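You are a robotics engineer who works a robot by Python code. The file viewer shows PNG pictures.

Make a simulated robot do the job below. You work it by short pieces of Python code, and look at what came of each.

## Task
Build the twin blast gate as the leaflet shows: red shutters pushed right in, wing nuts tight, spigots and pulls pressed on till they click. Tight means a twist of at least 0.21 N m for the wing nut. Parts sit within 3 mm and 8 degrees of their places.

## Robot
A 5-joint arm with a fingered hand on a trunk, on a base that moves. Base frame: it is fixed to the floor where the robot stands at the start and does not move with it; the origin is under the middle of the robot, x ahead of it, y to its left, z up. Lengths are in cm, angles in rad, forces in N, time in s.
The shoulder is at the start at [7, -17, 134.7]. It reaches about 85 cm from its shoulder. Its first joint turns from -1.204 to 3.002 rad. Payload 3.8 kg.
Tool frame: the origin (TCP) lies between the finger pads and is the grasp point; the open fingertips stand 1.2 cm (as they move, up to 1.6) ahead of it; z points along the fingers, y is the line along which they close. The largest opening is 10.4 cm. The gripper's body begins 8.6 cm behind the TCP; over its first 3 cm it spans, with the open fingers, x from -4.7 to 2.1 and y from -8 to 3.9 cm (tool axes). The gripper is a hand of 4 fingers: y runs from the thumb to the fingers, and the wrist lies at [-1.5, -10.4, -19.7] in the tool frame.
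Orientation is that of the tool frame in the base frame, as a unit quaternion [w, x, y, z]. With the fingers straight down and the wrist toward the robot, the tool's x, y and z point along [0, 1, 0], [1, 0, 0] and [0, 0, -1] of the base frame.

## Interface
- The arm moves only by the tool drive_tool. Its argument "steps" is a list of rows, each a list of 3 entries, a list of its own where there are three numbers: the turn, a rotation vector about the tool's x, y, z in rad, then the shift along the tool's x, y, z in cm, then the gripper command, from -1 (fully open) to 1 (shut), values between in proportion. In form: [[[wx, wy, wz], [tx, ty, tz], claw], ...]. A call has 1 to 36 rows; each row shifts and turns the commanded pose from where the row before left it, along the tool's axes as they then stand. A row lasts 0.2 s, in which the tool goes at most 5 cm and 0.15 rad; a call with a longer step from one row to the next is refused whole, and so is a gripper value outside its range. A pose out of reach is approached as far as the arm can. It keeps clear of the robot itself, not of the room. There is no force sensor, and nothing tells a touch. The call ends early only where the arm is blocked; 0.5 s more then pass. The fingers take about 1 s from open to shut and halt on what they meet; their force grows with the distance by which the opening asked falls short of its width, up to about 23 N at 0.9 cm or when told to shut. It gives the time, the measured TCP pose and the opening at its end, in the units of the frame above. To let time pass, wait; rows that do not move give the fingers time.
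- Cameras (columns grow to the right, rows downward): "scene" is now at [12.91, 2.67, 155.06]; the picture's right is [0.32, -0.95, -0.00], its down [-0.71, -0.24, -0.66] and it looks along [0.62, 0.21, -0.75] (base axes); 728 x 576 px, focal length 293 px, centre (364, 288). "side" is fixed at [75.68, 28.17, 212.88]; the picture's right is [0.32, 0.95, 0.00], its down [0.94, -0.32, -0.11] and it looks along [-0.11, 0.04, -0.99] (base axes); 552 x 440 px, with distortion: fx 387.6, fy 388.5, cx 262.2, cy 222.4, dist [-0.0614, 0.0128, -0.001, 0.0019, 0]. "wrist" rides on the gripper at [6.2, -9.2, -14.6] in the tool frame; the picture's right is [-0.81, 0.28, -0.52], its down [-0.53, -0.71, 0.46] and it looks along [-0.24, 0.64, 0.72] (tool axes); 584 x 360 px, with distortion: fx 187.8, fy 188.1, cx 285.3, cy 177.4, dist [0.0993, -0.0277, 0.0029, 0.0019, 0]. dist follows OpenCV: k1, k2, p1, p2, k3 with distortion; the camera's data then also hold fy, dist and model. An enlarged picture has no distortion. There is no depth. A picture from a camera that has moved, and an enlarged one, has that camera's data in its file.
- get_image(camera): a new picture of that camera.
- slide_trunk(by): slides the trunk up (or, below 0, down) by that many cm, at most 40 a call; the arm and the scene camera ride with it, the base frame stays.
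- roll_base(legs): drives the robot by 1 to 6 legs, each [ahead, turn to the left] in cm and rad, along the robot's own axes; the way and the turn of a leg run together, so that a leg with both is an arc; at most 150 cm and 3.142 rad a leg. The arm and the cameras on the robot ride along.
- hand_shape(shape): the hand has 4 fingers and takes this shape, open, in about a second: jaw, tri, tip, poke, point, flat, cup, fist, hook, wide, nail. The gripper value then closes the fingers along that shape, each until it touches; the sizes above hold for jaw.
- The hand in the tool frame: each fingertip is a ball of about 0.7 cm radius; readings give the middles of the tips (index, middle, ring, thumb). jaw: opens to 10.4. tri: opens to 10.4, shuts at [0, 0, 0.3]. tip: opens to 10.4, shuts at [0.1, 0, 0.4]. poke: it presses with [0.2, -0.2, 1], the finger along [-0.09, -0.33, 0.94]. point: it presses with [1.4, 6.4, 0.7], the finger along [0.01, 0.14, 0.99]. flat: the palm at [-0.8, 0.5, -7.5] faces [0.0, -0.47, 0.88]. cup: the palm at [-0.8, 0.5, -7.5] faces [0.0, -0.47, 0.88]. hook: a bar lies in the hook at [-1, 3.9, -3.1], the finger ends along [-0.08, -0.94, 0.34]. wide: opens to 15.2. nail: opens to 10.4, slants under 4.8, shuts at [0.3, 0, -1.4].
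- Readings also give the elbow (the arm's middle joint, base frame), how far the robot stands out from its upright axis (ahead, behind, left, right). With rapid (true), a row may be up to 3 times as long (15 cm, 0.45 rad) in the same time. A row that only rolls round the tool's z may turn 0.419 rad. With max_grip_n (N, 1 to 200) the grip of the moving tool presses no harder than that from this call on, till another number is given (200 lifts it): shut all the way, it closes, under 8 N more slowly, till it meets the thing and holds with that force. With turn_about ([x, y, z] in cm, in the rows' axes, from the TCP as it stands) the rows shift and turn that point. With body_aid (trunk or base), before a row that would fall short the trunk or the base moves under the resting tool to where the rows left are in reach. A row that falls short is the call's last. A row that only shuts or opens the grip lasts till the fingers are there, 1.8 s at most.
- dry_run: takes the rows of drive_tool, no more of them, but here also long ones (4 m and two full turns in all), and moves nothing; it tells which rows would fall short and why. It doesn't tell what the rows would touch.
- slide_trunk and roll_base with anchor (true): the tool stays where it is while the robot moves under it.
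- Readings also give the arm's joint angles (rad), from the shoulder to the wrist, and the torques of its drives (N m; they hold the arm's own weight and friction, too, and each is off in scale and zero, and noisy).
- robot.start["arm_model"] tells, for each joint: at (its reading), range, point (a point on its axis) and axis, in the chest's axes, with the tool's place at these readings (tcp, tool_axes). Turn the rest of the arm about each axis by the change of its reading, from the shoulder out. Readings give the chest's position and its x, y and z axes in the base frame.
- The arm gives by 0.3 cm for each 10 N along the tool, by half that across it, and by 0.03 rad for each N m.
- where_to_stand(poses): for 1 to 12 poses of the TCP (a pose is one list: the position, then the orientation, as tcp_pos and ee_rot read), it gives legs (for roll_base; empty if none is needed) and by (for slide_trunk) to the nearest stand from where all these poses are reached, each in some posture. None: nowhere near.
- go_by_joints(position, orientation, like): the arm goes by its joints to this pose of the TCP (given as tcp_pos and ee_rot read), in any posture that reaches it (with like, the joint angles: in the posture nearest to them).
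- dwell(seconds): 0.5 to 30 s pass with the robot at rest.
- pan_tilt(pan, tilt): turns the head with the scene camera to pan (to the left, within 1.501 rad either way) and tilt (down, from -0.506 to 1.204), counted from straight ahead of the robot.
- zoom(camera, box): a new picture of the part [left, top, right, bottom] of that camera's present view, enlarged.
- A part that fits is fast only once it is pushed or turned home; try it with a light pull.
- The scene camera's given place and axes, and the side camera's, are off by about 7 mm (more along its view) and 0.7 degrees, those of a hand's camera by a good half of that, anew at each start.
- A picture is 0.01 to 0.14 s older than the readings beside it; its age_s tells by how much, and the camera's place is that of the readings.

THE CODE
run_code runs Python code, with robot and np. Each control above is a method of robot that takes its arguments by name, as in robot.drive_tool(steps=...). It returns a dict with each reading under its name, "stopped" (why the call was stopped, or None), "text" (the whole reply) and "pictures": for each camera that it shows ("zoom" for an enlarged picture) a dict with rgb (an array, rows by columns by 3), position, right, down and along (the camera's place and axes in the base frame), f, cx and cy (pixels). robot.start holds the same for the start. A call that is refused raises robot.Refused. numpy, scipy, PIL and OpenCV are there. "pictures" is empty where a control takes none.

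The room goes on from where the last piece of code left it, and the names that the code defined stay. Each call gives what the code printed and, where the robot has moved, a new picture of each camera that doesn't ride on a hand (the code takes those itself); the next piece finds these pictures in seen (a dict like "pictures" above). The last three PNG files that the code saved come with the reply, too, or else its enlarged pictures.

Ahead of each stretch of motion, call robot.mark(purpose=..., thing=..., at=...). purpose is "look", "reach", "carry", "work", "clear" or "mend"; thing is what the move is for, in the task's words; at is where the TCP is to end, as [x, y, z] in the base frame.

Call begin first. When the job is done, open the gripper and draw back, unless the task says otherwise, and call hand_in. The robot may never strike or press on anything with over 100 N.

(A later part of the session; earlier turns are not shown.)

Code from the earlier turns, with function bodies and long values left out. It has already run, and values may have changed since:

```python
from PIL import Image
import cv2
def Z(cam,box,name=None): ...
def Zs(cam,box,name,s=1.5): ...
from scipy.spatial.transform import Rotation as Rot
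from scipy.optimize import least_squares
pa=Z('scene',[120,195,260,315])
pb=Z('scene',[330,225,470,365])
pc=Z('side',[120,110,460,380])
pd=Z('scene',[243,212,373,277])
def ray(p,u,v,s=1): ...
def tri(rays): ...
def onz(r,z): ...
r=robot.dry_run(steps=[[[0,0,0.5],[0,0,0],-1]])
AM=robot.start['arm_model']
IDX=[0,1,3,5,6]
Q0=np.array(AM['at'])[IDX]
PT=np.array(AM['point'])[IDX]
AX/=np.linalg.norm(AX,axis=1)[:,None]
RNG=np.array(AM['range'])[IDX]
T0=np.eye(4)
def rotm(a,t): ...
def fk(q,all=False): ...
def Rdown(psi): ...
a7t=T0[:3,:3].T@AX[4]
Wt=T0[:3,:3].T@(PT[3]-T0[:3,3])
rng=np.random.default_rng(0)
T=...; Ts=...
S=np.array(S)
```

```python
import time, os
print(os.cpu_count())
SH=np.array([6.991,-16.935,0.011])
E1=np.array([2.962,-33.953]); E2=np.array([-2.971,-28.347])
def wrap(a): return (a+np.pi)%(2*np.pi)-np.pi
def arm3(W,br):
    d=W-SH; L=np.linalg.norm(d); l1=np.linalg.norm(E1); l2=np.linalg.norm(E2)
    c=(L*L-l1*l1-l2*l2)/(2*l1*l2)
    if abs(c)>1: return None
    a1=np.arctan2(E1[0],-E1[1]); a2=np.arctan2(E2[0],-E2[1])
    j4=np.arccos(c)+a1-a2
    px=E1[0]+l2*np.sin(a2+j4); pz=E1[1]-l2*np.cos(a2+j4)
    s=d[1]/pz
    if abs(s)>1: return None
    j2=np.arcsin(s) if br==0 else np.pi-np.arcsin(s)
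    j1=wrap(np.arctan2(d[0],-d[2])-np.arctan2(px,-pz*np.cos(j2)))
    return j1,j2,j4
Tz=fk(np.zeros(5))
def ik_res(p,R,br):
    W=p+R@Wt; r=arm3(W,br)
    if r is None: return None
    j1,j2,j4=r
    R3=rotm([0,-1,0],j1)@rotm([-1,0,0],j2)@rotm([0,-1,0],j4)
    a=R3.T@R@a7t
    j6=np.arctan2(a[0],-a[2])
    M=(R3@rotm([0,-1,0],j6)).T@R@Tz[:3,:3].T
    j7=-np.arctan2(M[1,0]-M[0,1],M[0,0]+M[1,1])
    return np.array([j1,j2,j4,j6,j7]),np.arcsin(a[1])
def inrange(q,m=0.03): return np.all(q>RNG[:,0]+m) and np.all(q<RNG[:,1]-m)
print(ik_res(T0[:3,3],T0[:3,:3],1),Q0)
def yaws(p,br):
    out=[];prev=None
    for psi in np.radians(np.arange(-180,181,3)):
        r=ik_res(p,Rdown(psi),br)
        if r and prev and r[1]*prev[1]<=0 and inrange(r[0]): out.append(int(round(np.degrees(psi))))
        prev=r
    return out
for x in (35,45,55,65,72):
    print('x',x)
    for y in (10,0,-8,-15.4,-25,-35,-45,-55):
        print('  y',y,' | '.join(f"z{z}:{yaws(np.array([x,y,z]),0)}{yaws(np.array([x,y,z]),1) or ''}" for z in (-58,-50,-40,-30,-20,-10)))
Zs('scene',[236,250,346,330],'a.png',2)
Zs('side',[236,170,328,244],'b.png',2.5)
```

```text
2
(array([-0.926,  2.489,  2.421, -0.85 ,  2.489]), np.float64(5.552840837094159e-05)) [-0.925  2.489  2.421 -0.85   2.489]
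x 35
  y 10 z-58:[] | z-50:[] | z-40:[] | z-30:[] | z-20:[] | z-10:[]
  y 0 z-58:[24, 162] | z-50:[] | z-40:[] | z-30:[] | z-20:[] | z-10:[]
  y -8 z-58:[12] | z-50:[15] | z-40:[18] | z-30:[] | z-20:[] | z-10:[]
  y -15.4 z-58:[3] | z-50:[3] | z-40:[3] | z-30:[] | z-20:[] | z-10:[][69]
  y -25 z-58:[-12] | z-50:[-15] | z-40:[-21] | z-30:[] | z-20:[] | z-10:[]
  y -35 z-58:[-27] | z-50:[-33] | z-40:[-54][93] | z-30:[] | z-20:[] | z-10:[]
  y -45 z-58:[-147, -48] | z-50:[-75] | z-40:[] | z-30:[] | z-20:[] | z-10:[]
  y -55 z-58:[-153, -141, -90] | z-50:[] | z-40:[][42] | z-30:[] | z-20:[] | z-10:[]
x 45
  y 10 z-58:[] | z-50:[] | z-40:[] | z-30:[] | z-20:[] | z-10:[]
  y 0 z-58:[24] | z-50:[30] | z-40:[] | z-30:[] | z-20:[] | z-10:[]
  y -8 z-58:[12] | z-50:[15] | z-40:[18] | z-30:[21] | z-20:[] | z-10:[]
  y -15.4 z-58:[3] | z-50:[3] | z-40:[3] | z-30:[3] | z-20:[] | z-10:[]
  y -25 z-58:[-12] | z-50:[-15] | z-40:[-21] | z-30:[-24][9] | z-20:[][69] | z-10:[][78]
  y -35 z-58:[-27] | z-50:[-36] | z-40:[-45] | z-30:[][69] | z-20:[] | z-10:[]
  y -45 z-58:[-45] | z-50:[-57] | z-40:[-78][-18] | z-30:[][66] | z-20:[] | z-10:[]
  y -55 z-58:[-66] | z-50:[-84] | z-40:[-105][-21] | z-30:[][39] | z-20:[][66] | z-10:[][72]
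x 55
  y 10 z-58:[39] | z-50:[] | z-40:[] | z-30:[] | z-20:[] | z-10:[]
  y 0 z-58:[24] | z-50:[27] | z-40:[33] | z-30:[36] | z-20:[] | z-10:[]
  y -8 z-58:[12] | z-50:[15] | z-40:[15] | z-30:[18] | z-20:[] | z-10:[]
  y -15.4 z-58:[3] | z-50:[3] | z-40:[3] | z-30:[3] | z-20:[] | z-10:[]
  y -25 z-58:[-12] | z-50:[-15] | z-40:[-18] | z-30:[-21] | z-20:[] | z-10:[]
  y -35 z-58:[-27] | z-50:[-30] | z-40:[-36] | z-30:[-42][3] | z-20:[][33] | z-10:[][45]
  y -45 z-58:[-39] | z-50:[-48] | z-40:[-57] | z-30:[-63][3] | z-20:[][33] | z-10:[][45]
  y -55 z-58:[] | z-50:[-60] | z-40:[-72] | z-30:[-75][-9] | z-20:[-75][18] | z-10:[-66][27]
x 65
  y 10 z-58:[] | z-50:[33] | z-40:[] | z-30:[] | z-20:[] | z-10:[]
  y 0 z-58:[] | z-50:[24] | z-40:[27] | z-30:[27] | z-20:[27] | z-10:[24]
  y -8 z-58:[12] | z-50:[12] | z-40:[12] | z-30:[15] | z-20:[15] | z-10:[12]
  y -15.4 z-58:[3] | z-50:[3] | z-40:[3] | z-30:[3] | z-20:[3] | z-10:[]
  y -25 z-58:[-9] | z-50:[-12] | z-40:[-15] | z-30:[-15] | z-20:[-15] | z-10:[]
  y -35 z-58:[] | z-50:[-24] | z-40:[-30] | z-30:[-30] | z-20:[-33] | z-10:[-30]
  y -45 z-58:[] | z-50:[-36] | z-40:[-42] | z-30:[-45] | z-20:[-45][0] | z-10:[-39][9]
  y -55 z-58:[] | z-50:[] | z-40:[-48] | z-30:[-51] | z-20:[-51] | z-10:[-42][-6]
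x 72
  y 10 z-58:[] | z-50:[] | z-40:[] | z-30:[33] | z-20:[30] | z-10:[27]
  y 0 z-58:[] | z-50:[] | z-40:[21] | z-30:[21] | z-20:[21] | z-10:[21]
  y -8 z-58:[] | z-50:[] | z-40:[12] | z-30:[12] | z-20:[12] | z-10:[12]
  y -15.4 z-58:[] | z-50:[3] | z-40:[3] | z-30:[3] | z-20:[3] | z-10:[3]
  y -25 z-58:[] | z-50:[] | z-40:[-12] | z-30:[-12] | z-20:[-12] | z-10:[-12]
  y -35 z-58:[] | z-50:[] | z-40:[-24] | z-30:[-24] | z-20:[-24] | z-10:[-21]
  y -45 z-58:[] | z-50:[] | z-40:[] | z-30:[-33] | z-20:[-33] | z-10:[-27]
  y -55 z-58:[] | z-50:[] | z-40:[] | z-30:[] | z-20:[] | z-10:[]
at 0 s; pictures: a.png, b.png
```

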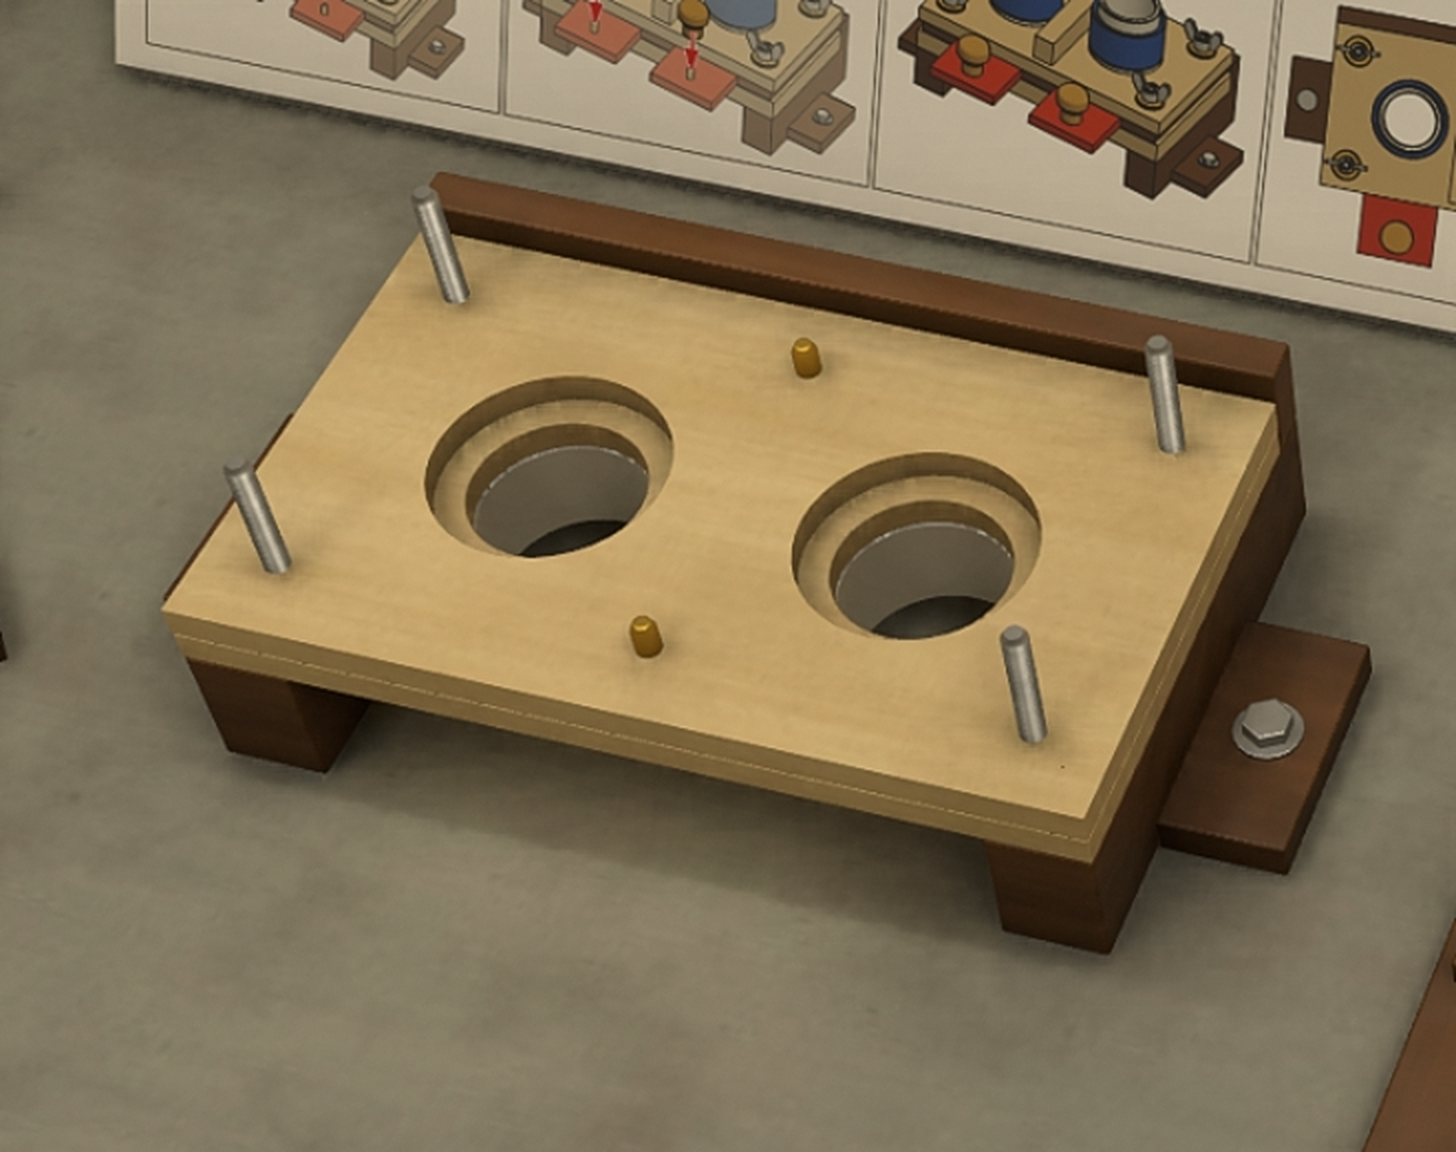

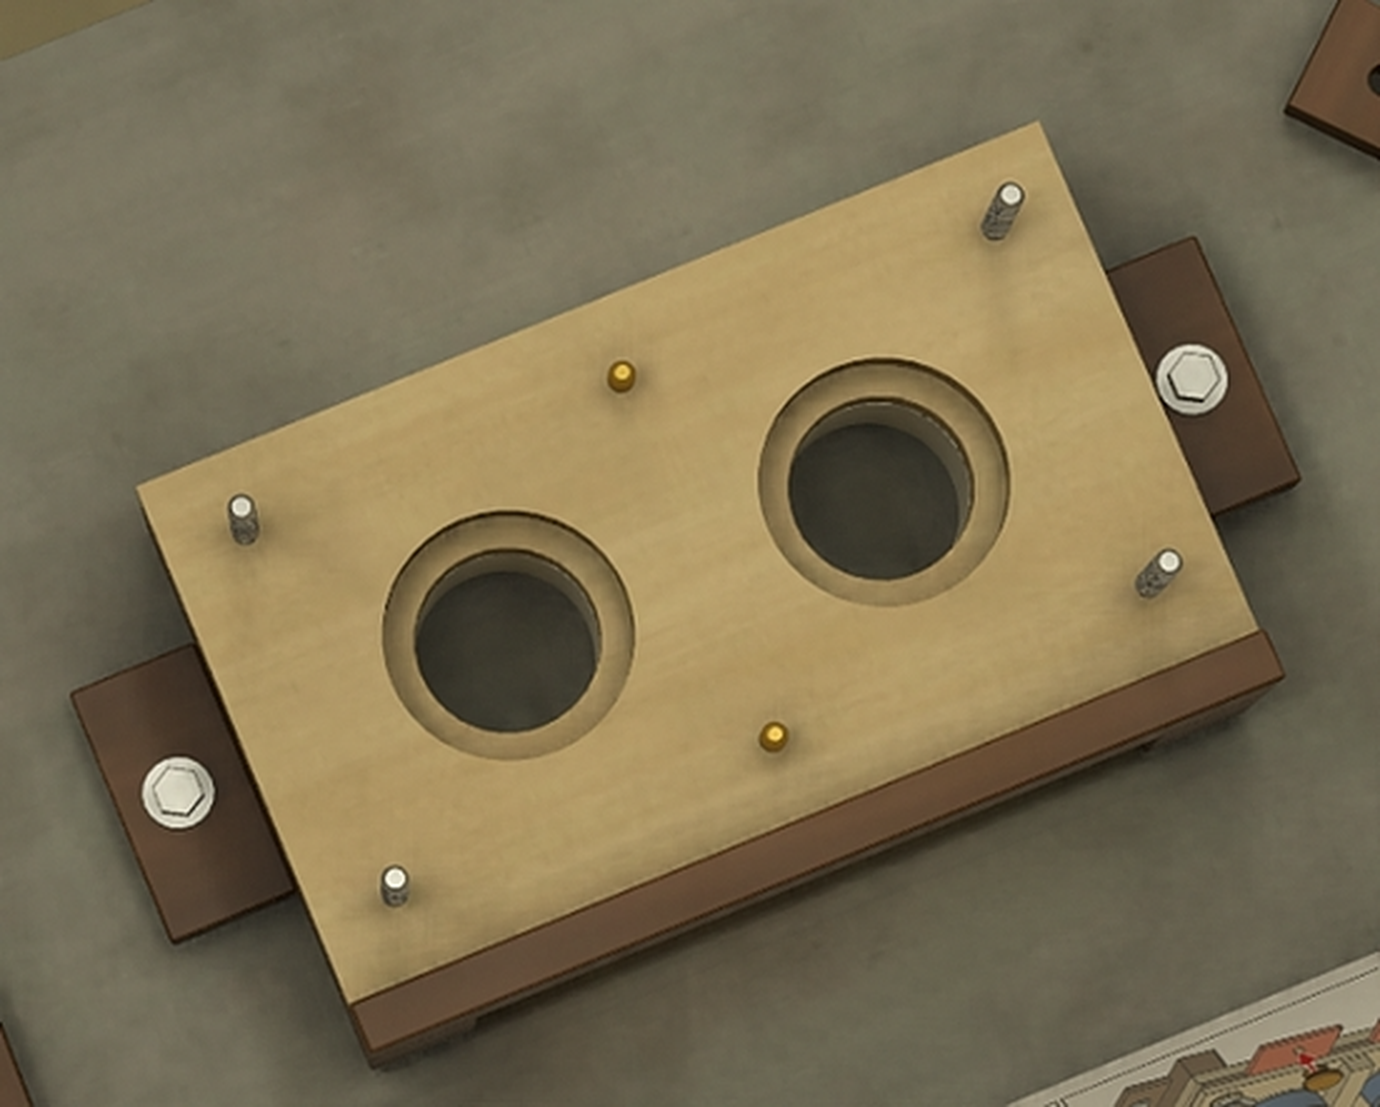

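```python
lib=r'''
from scipy.ndimage import map_coordinates, gaussian_filter1d
import pickle
SIZE={'scene':(728,576),'side':(552,440),'wrist':(584,360)}
if 'CAL' not in globals(): CAL={k:np.zeros(6) for k in SIZE}
def nomR(p):
    M=np.array([p['right'],p['down'],p['along']],float).T
    U,_,Vt=np.linalg.svd(M); return U@Vt
def campose(p,cal=None):
    c=(cal or CAL)[p['cam']]; R=p['R0']
    return np.array(p['position'],float)+R@c[:3], R@Rot.from_rotvec(c[3:]).as_matrix()
def prep(p,cam):
    p=dict(p); p['cam']=cam; p['R0']=nomR(p); return p
def proj(p,X,cal=None,pose=None):
    o,R=pose or campose(p,cal); Y=(np.atleast_2d(X)-o)@R
    x=Y[:,0]/Y[:,2]; y=Y[:,1]/Y[:,2]
    if 'dist' in p:
        k1,k2,p1,p2,k3=p['dist']; r2=x*x+y*y; g=1+k1*r2+k2*r2*r2
        x,y=x*g+2*p1*x*y+p2*(r2+2*x*x), y*g+p1*(r2+2*y*y)+2*p2*x*y
    return np.c_[x*p['f']+p['cx'], y*p.get('fy',p['f'])+p['cy']]
def ray(p,u,v,s=1,cal=None):
    o,R=campose(p,cal); x=(u/s-p['cx'])/p['f']; y=(v/s-p['cy'])/p.get('fy',p['f'])
    if 'dist' in p:
        x,y=cv2.undistortPoints(np.array([[[x,y]]],float),np.eye(3),np.array(p['dist'],float))[0,0]
    d=R@np.array([x,y,1.]); return o,d/np.linalg.norm(d)
def G(cam): return prep(robot.get_image(camera=cam)['pictures'][cam],cam)
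def Z(cam,box): return prep(robot.zoom(camera=cam,box=[float(b) for b in box])['pictures']['zoom'],cam)
def ZW(full,P,k=6):
    cam=full['cam']; w,h=SIZE[cam]; u,v=proj(full,P)[0]; a,b=w/k/2,h/k/2
    u=np.clip(u,a,w-a); v=np.clip(v,b,h-b)
    return Z(cam,[max(u-a,0),max(v-b,0),min(u+a,w),min(v+b,h)])
def circ(c,r,n=60,R=None,a0=0,a1=2*np.pi):
    t=a0+(a1-a0)*(np.arange(n)+0.5)/n; P=np.c_[r*np.cos(t),r*np.sin(t),0*t]
    return (P if R is None else P@R.T)+np.array(c,float)
def seg(a,b,n=20,m=0.06):
    t=np.linspace(m,1-m,n)[:,None]; return np.array(a,float)*(1-t)+np.array(b,float)*t
def Rz(a): return rotm([0,0,1],a)
def edges(p,uv,w,thr=2.0):
    if 'fimg' not in p: p['fimg']=cv2.GaussianBlur(np.sqrt(p['rgb'].astype(np.float32)*128),(0,0),0.9)
    im=p['fimg']; t=np.gradient(uv,axis=0); t/=np.linalg.norm(t,axis=1)[:,None]+1e-9; n=np.c_[t[:,1],-t[:,0]]
    s=np.arange(-w-1,w+1.01,0.25); g=0
    prof=np.zeros((len(uv),len(s),3))
    for dt in (-1.2,0,1.2):
        X=uv[:,None,:]+n[:,None,:]*s[None,:,None]+t[:,None,:]*dt-0.5
        for c in range(3): prof[...,c]+=map_coordinates(im[...,c],[X[...,1],X[...,0]],order=1,mode='nearest')/3
    g=np.linalg.norm(prof[:,4:]-prof[:,:-4],axis=2); s2=s[2:-2]
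    gw=g*np.exp(-0.5*(s2/(w*1.2))**2)
    i=np.argmax(gw,1); ok=(i>1)&(i<len(s2)-2); i=np.clip(i,2,len(s2)-3); k=np.arange(len(uv))
    a,b,c=g[k,i-2],g[k,i],g[k,i+2]; d=np.clip(0.5*(a-c)/np.minimum(a-2*b+c,-1e-6),-1,1)
    off=s2[i]+d*0.5
    H,W=im.shape[:2]; ok&=(b>thr)&(uv[:,0]>3)&(uv[:,0]<W-3)&(uv[:,1]>3)&(uv[:,1]<H-3)
    return uv+n*off[:,None],n,ok
def fit(model,x0,views,ws=(8,4,2.5,2),prior=None,verbose=True,thr=2.0):
    """model(x,view)->list of curves"""
    x=np.array(x0,float); poses=[campose(p) for p in views]
    for w in ws:
        obs=[]
        for p,po in zip(views,poses):
            E=[edges(p,proj(p,c,pose=po),w,thr) for c in model(x,p)]
            obs.append([np.concatenate([e[j] for e in E]) for j in range(3)])
        def f(x):
            r=[]
            for p,po,(e,n,ok) in zip(views,poses,obs):
                r.append((((proj(p,np.concatenate(model(x,p)),pose=po)-e)*n).sum(1))[ok])
            if prior is not None: r.append(np.atleast_1d(prior(x)))
            return np.concatenate(r)
        x=least_squares(f,x,loss='cauchy',f_scale=max(w/4,0.5),x_scale='jac').x
    info=[]
    for p,po,(e,n,ok) in zip(views,poses,obs):
        r=((proj(p,np.concatenate(model(x,p)),pose=po)-e)*n).sum(1)
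        info.append(f"{p['cam']}:{(ok&(abs(r)<1)).sum()}/{len(r)} med{np.median(abs(r[ok])) if ok.any() else 9:.2f}")
    if verbose: print(np.round(x,3),' '.join(info))
    return x
def draw(p,curves=(),s=1.0,crop=None,pts=(),gain=1.0):
    im=np.clip(p['rgb']*gain,0,255).astype(np.uint8); o=np.zeros(2)
    if crop is not None:
        u,v=proj(p,crop[0])[0]; h=crop[1]; o=np.array([int(u-h),int(v-h)],float)
        im=cv2.warpAffine(im,np.array([[1,0,-o[0]],[0,1,-o[1]]]),(2*h,2*h))
    im=cv2.resize(im,None,fx=s,fy=s,interpolation=cv2.INTER_CUBIC)
    for c in curves:
        for u,v in (proj(p,c)-o)*s-0.5:
            if abs(u)<5000 and abs(v)<5000: cv2.circle(im,(int(u*8),int(v*8)),7,(0,255,80),-1,cv2.LINE_AA,3)
    for X in pts:
        u,v=(proj(p,X)[0]-o)*s-0.5
        if abs(u)<5000 and abs(v)<5000: cv2.drawMarker(im,(int(round(u)),int(round(v))),(255,0,255),cv2.MARKER_CROSS,11,1)
    return im
def show(ims,name='a.png',cols=None):
    if not isinstance(ims,list): ims=[ims]
    cols=cols or len(ims); h=max(i.shape[0] for i in ims); rows=[]
    for k in range(0,len(ims),cols):
        rr=ims[k:k+cols]; h=max(i.shape[0] for i in rr)
        rows.append(np.hstack([np.pad(i,((0,h-i.shape[0]),(0,2),(0,0))) for i in rr]))
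    w=max(r.shape[1] for r in rows)
    Image.fromarray(np.vstack([np.pad(r,((0,2),(0,w-r.shape[1]),(0,0))) for r in rows])).save(name)
'''
open('lib1.py','w').write(lib); exec(lib)
sc0=G('scene'); sd0=G('side'); wr0=G('wrist')
pa=Z('scene',[120,195,260,315]); pb=Z('scene',[330,225,470,365]); pc=Z('side',[120,110,460,380]); pd=Z('scene',[236,250,346,330]); pe=Z('side',[236,170,328,244])
M=[('lid h1',pa,(328,952),pc,(1049,96)),('lid h2',pa,(560,1009),pc,(959,132)),('lid h3',pa,(690,581),pc,(1134,282)),('lid h4',pa,(901,626),pc,(1043,318)),
 ('spA1',pa,(1108,933),pc,(840,273)),('spA2',pa,(1065,757),pc,(930,317)),('spB1',pa,(1017,270),pc,(1222,492)),('spB2',pa,(1191,168),pc,(1230,594)),
 ('nutL',pa,(1122,624),pc,(977,376)),
 ('spC1',pb,(942,244),pc,(371,894)),('spC2',pb,(1109,350),pc,(268,877)),('w1',pb,(339,857),pc,(389,417)),('w2',pb,(363,722),pc,(422,476)),('w3',pb,(417,608),pc,(441,538)),('w4',pb,(461,517),pc,(451,584)),
 ('nut1',pb,(463,996),pc,(314,399)),('nut2',pb,(605,617),pc,(373,585)),('nut3',pb,(586,426),pc,(444,675)),
 ('dowelB',pd,(803,344),pe,(776,734)),('dowelF',pd,(643,622),pe,(622,373)),('sFL',pd,(237,467),pe,(1010,194)),('sBL',pd,(424,192),pe,(1169,561)),('sFR',pd,(1014,634),pe,(241,505)),('sBR',pd,(1159,343),pe,(395,879)),
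 ('cFL',pd,(163,610),pe,(1039,121)),('cFR',pd,(1083,818),pe,(137,487)),('bolt',pd,(1266,716),pe,(179,791))]
def trim(cal): return {m[0]:tri([ray(m[1],*m[2],2,cal),ray(m[3],*m[4],2.5,cal)]) for m in M}
def res(x):
    cal={'scene':x[:6],'side':x[6:]}; r=[]; P=trim(cal)
    for m in M:
        X=P[m[0]][0]
        r+=list((proj(m[1],X,cal)[0]-np.array(m[2])/2)/0.5)+list((proj(m[3],X,cal)[0]-np.array(m[4])/2.5)/0.5)
    for g in (['lid h1','lid h2','lid h3','lid h4'],['spA1','spA2','spB1','spB2','spC1','spC2'],['nutL','nut1','nut2','nut3'],['w1','w2','w3'],['sFL','sBL','sFR','sBR']):
        z=np.array([P[k][0][2] for k in g]); r+=list((z-z.mean())/0.04)
    return np.r_[r,x/np.tile([.5,.5,.8,.009,.009,.009],2)]
s=least_squares(res,np.zeros(12),x_scale='jac'); CAL['scene']=s.x[:6]; CAL['side']=s.x[6:]; print(s.x,s.cost)
P0={k:v[0] for k,v in trim(CAL).items()}
for k,v in trim(CAL).items(): print(k,v[0],np.round(v[1][0],2))
tp=np.array(robot.start['tcp_pos']); Rt=Rot.from_quat(np.roll(robot.start['ee_rot'],-1)).as_matrix(); tips=np.array(robot.start['fingertips'])@Rt.T+tp
v1=ZW(sc0,tp+[0,0,5],4); v2=ZW(sd0,tp,4)
show([draw(v1,pts=tips),draw(v2,pts=tips)]); show(draw(wr0,pts=tips,s=2),'b.png')
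```

```text
[-0.129 -0.037  0.611 -0.011  0.005 -0.005 -0.215 -0.085 -0.374  0.002  0.004 -0.003] 11.9467901270988
lid h1 [45.155 81.202 86.763] 0.01
lid h2 [45.69  72.831 86.747] 0.0
lid h3 [62.558 82.314 86.735] 0.02
lid h4 [63.041 73.916 86.789] 0.02
spA1 [53.932 59.198 86.399] 0.0
spA2 [59.891 65.087 86.448] 0.0
spB1 [81.474 82.978 86.448] 0.01
spB2 [89.542 80.551 86.424] 0.0
nutL [65.86  67.076 86.491] 0.0
spC1 [89.91   6.263 86.435] 0.01
spC2 [86.    -1.192 86.428] 0.02
w1 [53.577 19.458 86.711] 0.02
w2 [59.103 20.57  86.587] 0.02
w3 [64.49  20.462 86.579] 0.01
w4 [68.399 20.115 87.448] 0.0
nut1 [50.113 13.983 86.492] 0.03
nut2 [66.381 13.962 86.492] 0.0
nut3 [75.195 17.245 86.458] 0.03
dowelB [64.002 40.947 91.338] 0.0
dowelF [55.621 40.365 91.339] 0.01
sFL [54.993 49.073 93.712] 0.0
sBL [63.418 49.611 93.846] 0.01
sFR [56.147 31.678 93.805] 0.0
sBR [64.585 32.227 93.797] 0.0
cFL [53.126 50.76  90.468] 0.01
cFR [54.521 29.802 90.467] 0.01
bolt [60.622 28.605 87.024] 0.0
at 0 s; pictures: a.png, b.png
```

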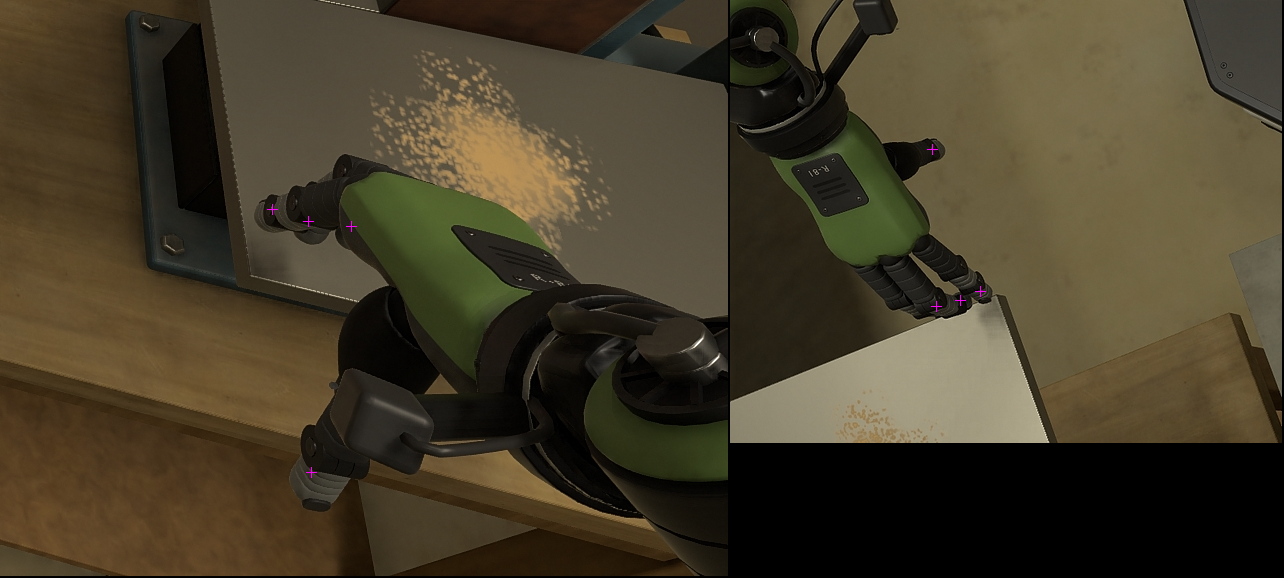

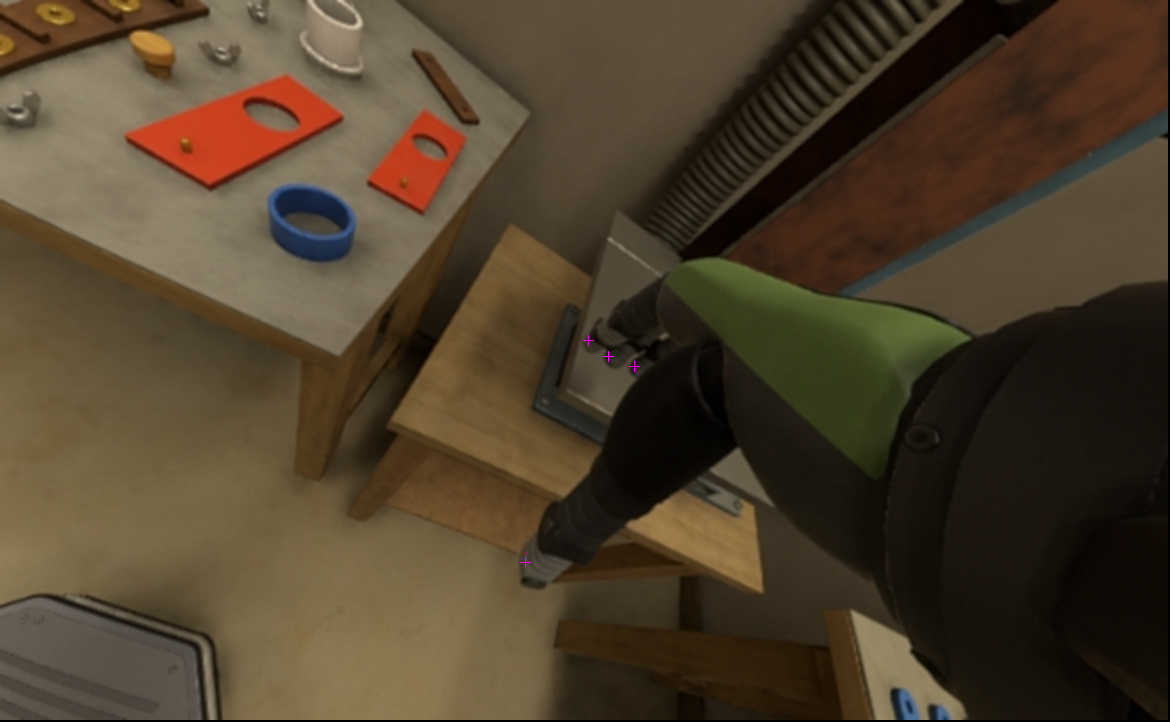

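```python
def pose2(x,y,z,a):
    R=Rz(a); o=np.array([x,y,z]); return lambda P: np.asarray(P,float)@R.T+o
def rect(hx,hy,z=0,n=24,cx=0,cy=0):
    c=[[cx-hx,cy-hy,z],[cx+hx,cy-hy,z],[cx+hx,cy+hy,z],[cx-hx,cy+hy,z]]
    return [seg(c[i],c[(i+1)%4],n) for i in range(4)]
INIT={'fix':(59.8,40.65,90.47),'lid':(54.1,77.6,86.76),'spA':(56.9,62.1,86.43),'spB':(85.5,81.8,86.43),'spC':(88,2.5,86.43),'ring1':(71.6,81.1,86.2),'ring2':(74,72.7,86.2),
'nutL':(65.86,67.08,86.5),'nut1':(50.1,14,86.5),'nut2':(66.4,14,86.5),'nut3':(75.2,17.25,86.5),'w1':(53.6,19.46,86.6),'w4':(66.4,20.3,87),'sh1':(60.5,7.3,86.3),'sh2':(71.2,-2.8,86.3),
'spig1':(77,10.7,90),'spig2':(85.1,17,90),'col1':(55,-2.4,87.5),'pull1':(61,14.5,87.5),'pull2':(92.8,19.3,88)}
V0={k:[ZW(sc0,P,6),ZW(sd0,P,6)] for k,P in INIT.items()}
for k in ['nut1','nut2','nut3','w1','sh1','sh2','spC','col1','spig1','pull1']:
    V0[k].append(ZW(wr0,INIT[k],6))
def mfix(x,p=None):
    T=pose2(*x[:4]); hx,hy,hc,r1,r2,d=x[4:10]
    C=rect(hx,hy); C=[C[0],C[2],C[3]]
    for s in (1,-1): C.append(circ([0,s*hc,0],r1,80))
    return [T(c) for c in C]
xf=fit(mfix,[59.8,40.65,90.47,0.066,6,10.5,4.35,2.7,2,0.7],V0['fix'][:2],prior=lambda x:(x[8:]-[2,.7]))
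def mlid(x,p=None):
    T=pose2(*x[:4]); hx,hy,hc,r1,sx,sy,r2=x[4:11]
    C=rect(hx,hy)
    for s in (1,-1):
        C.append(circ([0,s*hc,0],r1,60))
        for t in (1,-1): C.append(circ([t*sx,s*sy,0],r2,20))
    return [T(c) for c in C]
xl=fit(mlid,[54.1,77.57,86.76,0.062+np.pi/2,5.8,10.5,4.35,2.3,4.2,8.7,0.4],V0['lid'][:2],ws=(5,3,2,2))
def msp(x,p=None):
    T=pose2(*x[:4]); hx,hy,sx,r=x[4:8]
    return [T(c) for c in rect(hx,hy)+[circ([t*sx,0,0],r,24) for t in (1,-1)]]
XS={}
for k,a,b in [('spA','spA1','spA2'),('spB','spB1','spB2'),('spC','spC2','spC1')]:
    c=(P0[a]+P0[b])/2; d=P0[b]-P0[a]
    XS[k]=fit(msp,[*c,np.arctan2(d[1],d[0]),5.8,1.5,4.2,0.37],V0[k][:2],ws=(5,3,2,2))
show([draw(v,mfix(xf)) for v in V0['fix']]+[draw(v,mlid(xl)) for v in V0['lid']],'a.png',2)
show([draw(v,msp(XS[k]),s=1.5,crop=(XS[k][:3],150)) for i in (0,1) for k in XS for v in [V0[k][i]]],'b.png',3)
show([draw(V0[k][i],s=4,crop=(np.array(INIT[k]),48)) for i in (0,1) for k in ['nutL','nut1','nut2','nut3']]+[draw(V0[k][2],s=3,crop=(np.array(INIT[k]),64)) for k in ['nut1','nut2','nut3','pull1']],'c.png',4)
```

```text
[59.8   40.662 90.498  0.066  6.012 10.523  4.358  2.701  2.     0.7  ] scene:218/232 med0.23 side:232/232 med0.21
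[54.156 77.638 86.673  1.635  6.019 10.522  4.361  2.433  4.213  8.723  0.36 ] scene:287/296 med0.06 side:294/296 med0.06
[56.897 62.112 86.404  0.782  5.908  1.468  4.206  0.358] scene:142/144 med0.07 side:131/144 med0.23
[85.567 81.796 86.362 -0.296  5.9    1.483  4.206  0.365] scene:141/144 med0.21 side:143/144 med0.15
[88.014  2.503 86.368  1.085  5.894  1.484  4.206  0.359] scene:142/144 med0.11 side:134/144 med0.18
at 0 s; pictures: a.png, b.png, c.png
```

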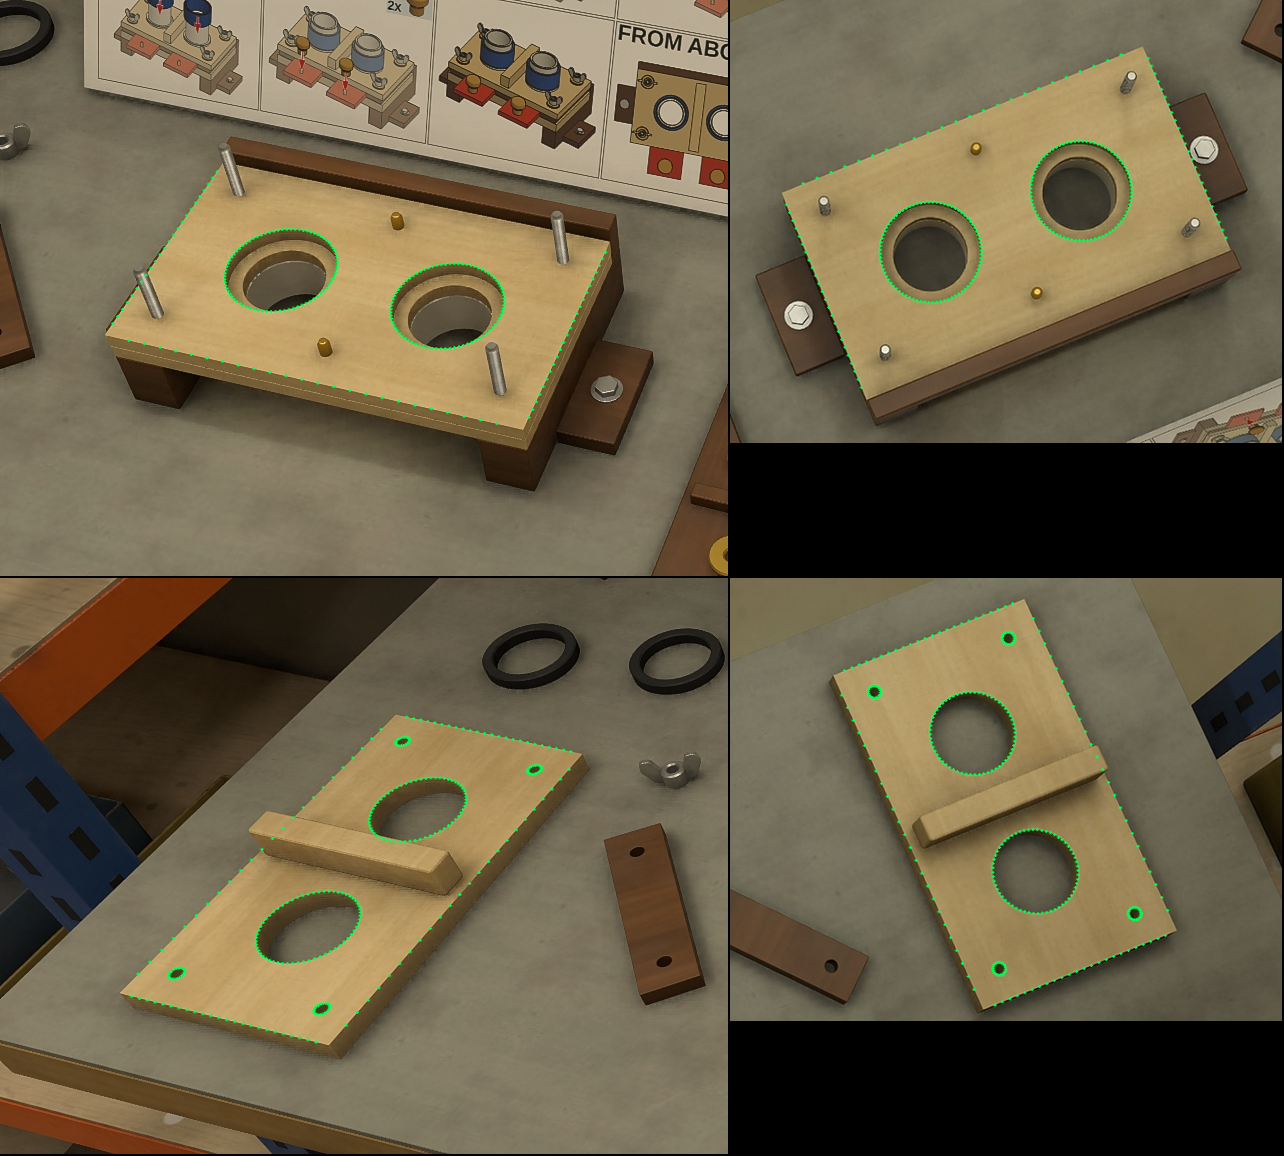

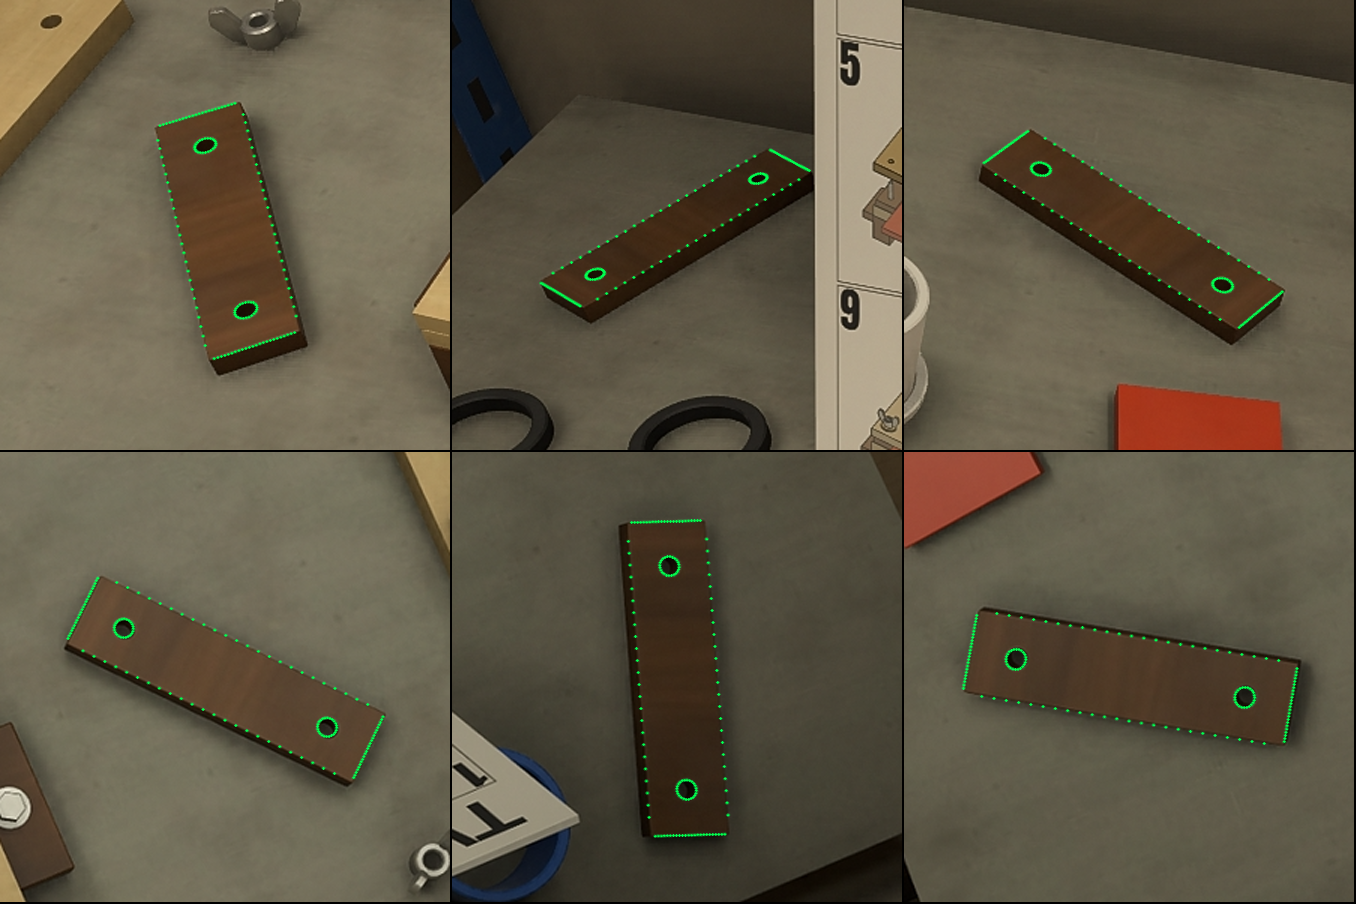

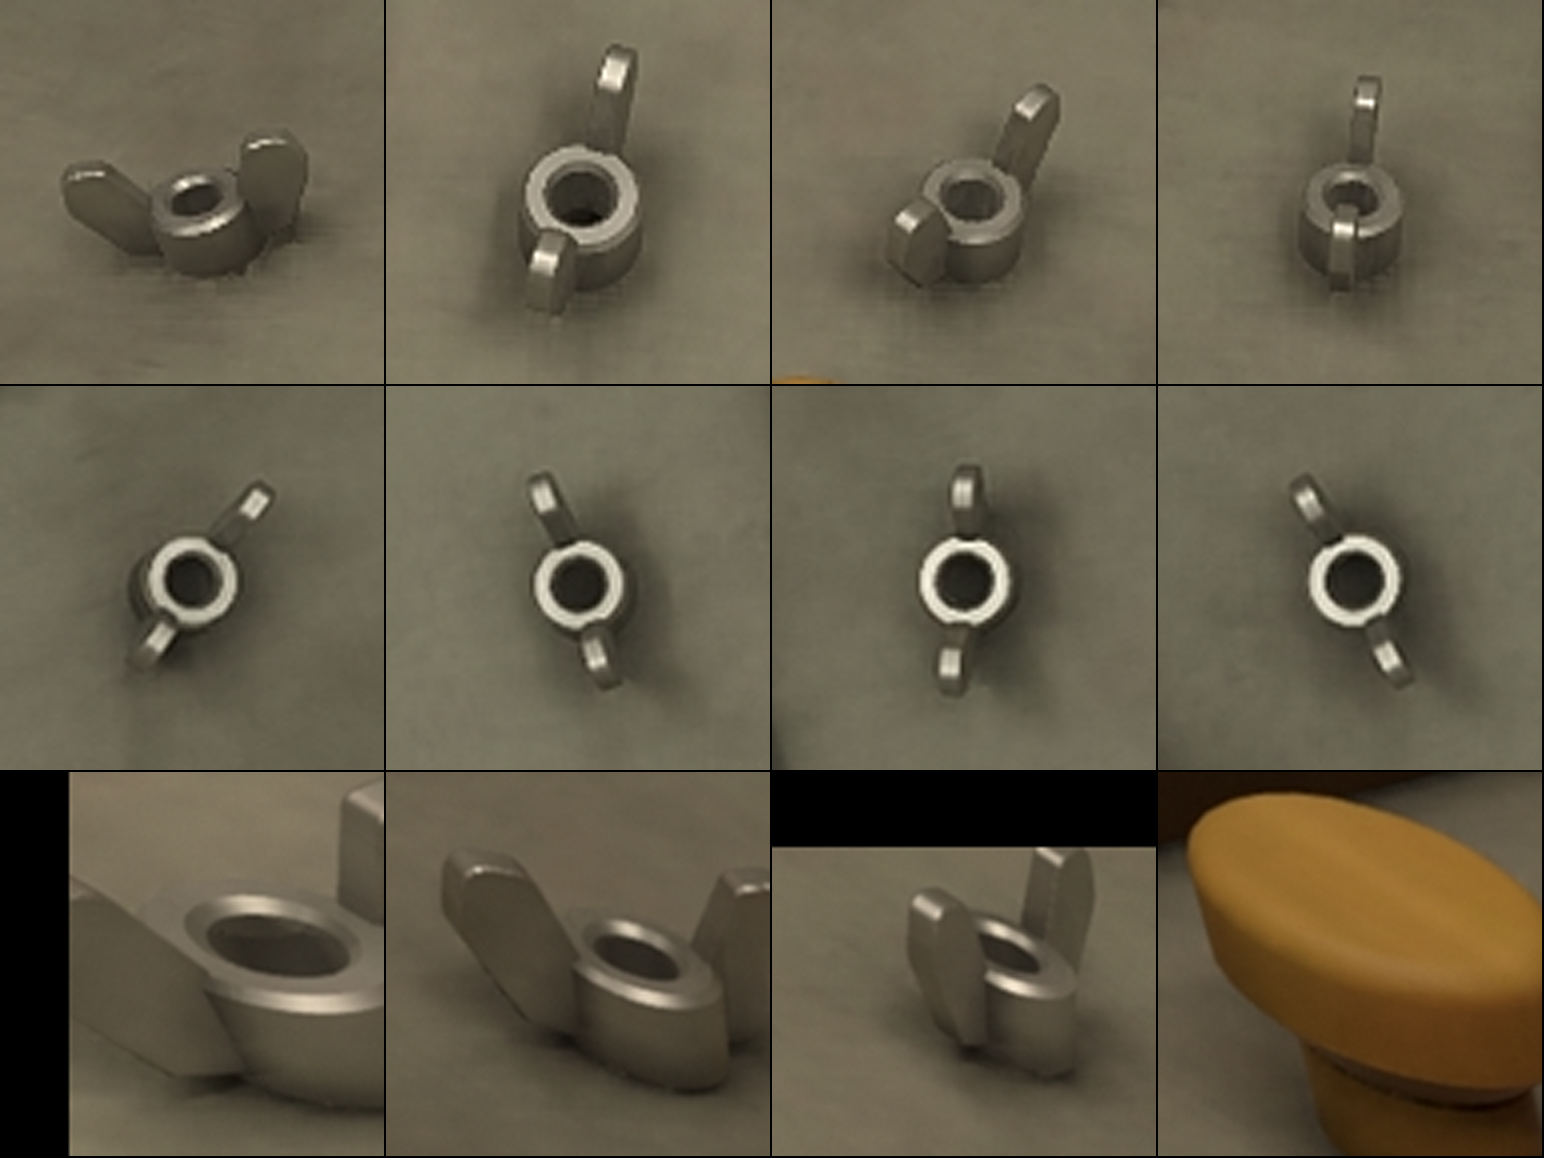

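```python
def mring(x,p):
    c=np.array(x[:3]); ro,ri,h=x[3:6]; o,_=campose(p); a=np.arctan2(o[1]-c[1],o[0]-c[0]); q=1.25
    return [circ(c,ro,30,None,a+np.pi-q,a+np.pi+q),circ(c,ri,30,None,a-q,a+q),circ(c-[0,0,h],ro,30,None,a-q,a+q),circ(c-[0,0,h],ri,30,None,a+np.pi-q,a+np.pi+q)]
XR={k:fit(mring,[*INIT[k],2.6,2.0,0.6],V0[k][:2],ws=(8,5,3,2)) for k in ('ring1','ring2')}
def msh(x,p=None):
    T=pose2(*x[:4]); f,b,hy,r=x[4:8]
    return [T(c) for c in rect((f+b)/2,hy,cx=(b-f)/2)+[circ([0,0,0],r,60)]]
XH={}
for k,hp,pp in [('sh1',(761,728),(706,935)),('sh2',(1090,568),(1100,762))]:
    c=onz(ray(pb,*hp,2),86.2); d=c-onz(ray(pb,*pp,2),86.2); print(np.linalg.norm(d))
    XH[k]=fit(msh,[*c,np.arctan2(d[1],d[0]),10.5,6,2.75,2.0],V0[k][:2],ws=(14,8,4,2,2))
def mwash(x,p=None): return [circ(x[:3],x[3],40),circ(x[:3],x[4],20)]
XW={k:fit(mwash,[*P0[k],1.05,0.38],V0['w1' if k in('w1','w2') else 'w4'][:2],ws=(4,2,2)) for k in ('w1','w2','w3','w4')}
show([draw(V0[k][i],mring(XR[k],V0[k][i]),s=2.5,crop=(XR[k][:3],70)) for k in XR for i in (0,1)]+[draw(V0[k][i],msh(XH[k]),s=1,crop=(np.array(INIT[k]),175)) for k in XH for i in (0,1)],'a.png',4)
show([draw(V0['w4'][0],mwash(XW['w4']),s=3.5,crop=(np.array(INIT['w4']),100)),draw(V0['w4'][1],[],s=3.5,crop=(np.array(INIT['w4']),100)),draw(V0['w1'][2],s=1),draw(V0['pull1'][2],s=1)],'b.png',2)
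show([draw(V0[k][i],s=2.4,crop=(np.array(INIT[k]),80)) for i in (0,1) for k in ['spig1','spig2','col1','pull1']]+[draw(V0[k][2],s=1) for k in ['spig1','col1']],'c.png',4)
```

```text
[71.733 81.307 86.172  2.626  1.997  0.624] scene:120/120 med0.13 side:120/120 med0.07
[74.188 72.883 86.168  2.628  1.998  0.612] scene:120/120 med0.15 side:120/120 med0.07
8.666909347751107
[63.711  7.498 86.223  0.028 10.523  5.977  2.797  2.019] scene:156/156 med0.17 side:156/156 med0.25
8.756270959153055
[74.649 -2.253 86.231  0.178 10.498  5.963  2.812  2.011] scene:155/156 med0.37 side:115/156 med0.50
[53.673 19.489 86.534  1.027  0.413] scene:47/60 med0.11 side:60/60 med0.07
[59.127 20.572 86.543  1.028  0.411] scene:43/60 med0.18 side:60/60 med0.10
[64.528 20.461 86.553  1.029  0.409] scene:40/60 med0.25 side:60/60 med0.12
[68.461 20.128 87.359  1.038  0.405] scene:32/60 med0.50 side:60/60 med0.18
at 0 s; pictures: a.png, b.png, c.png
```

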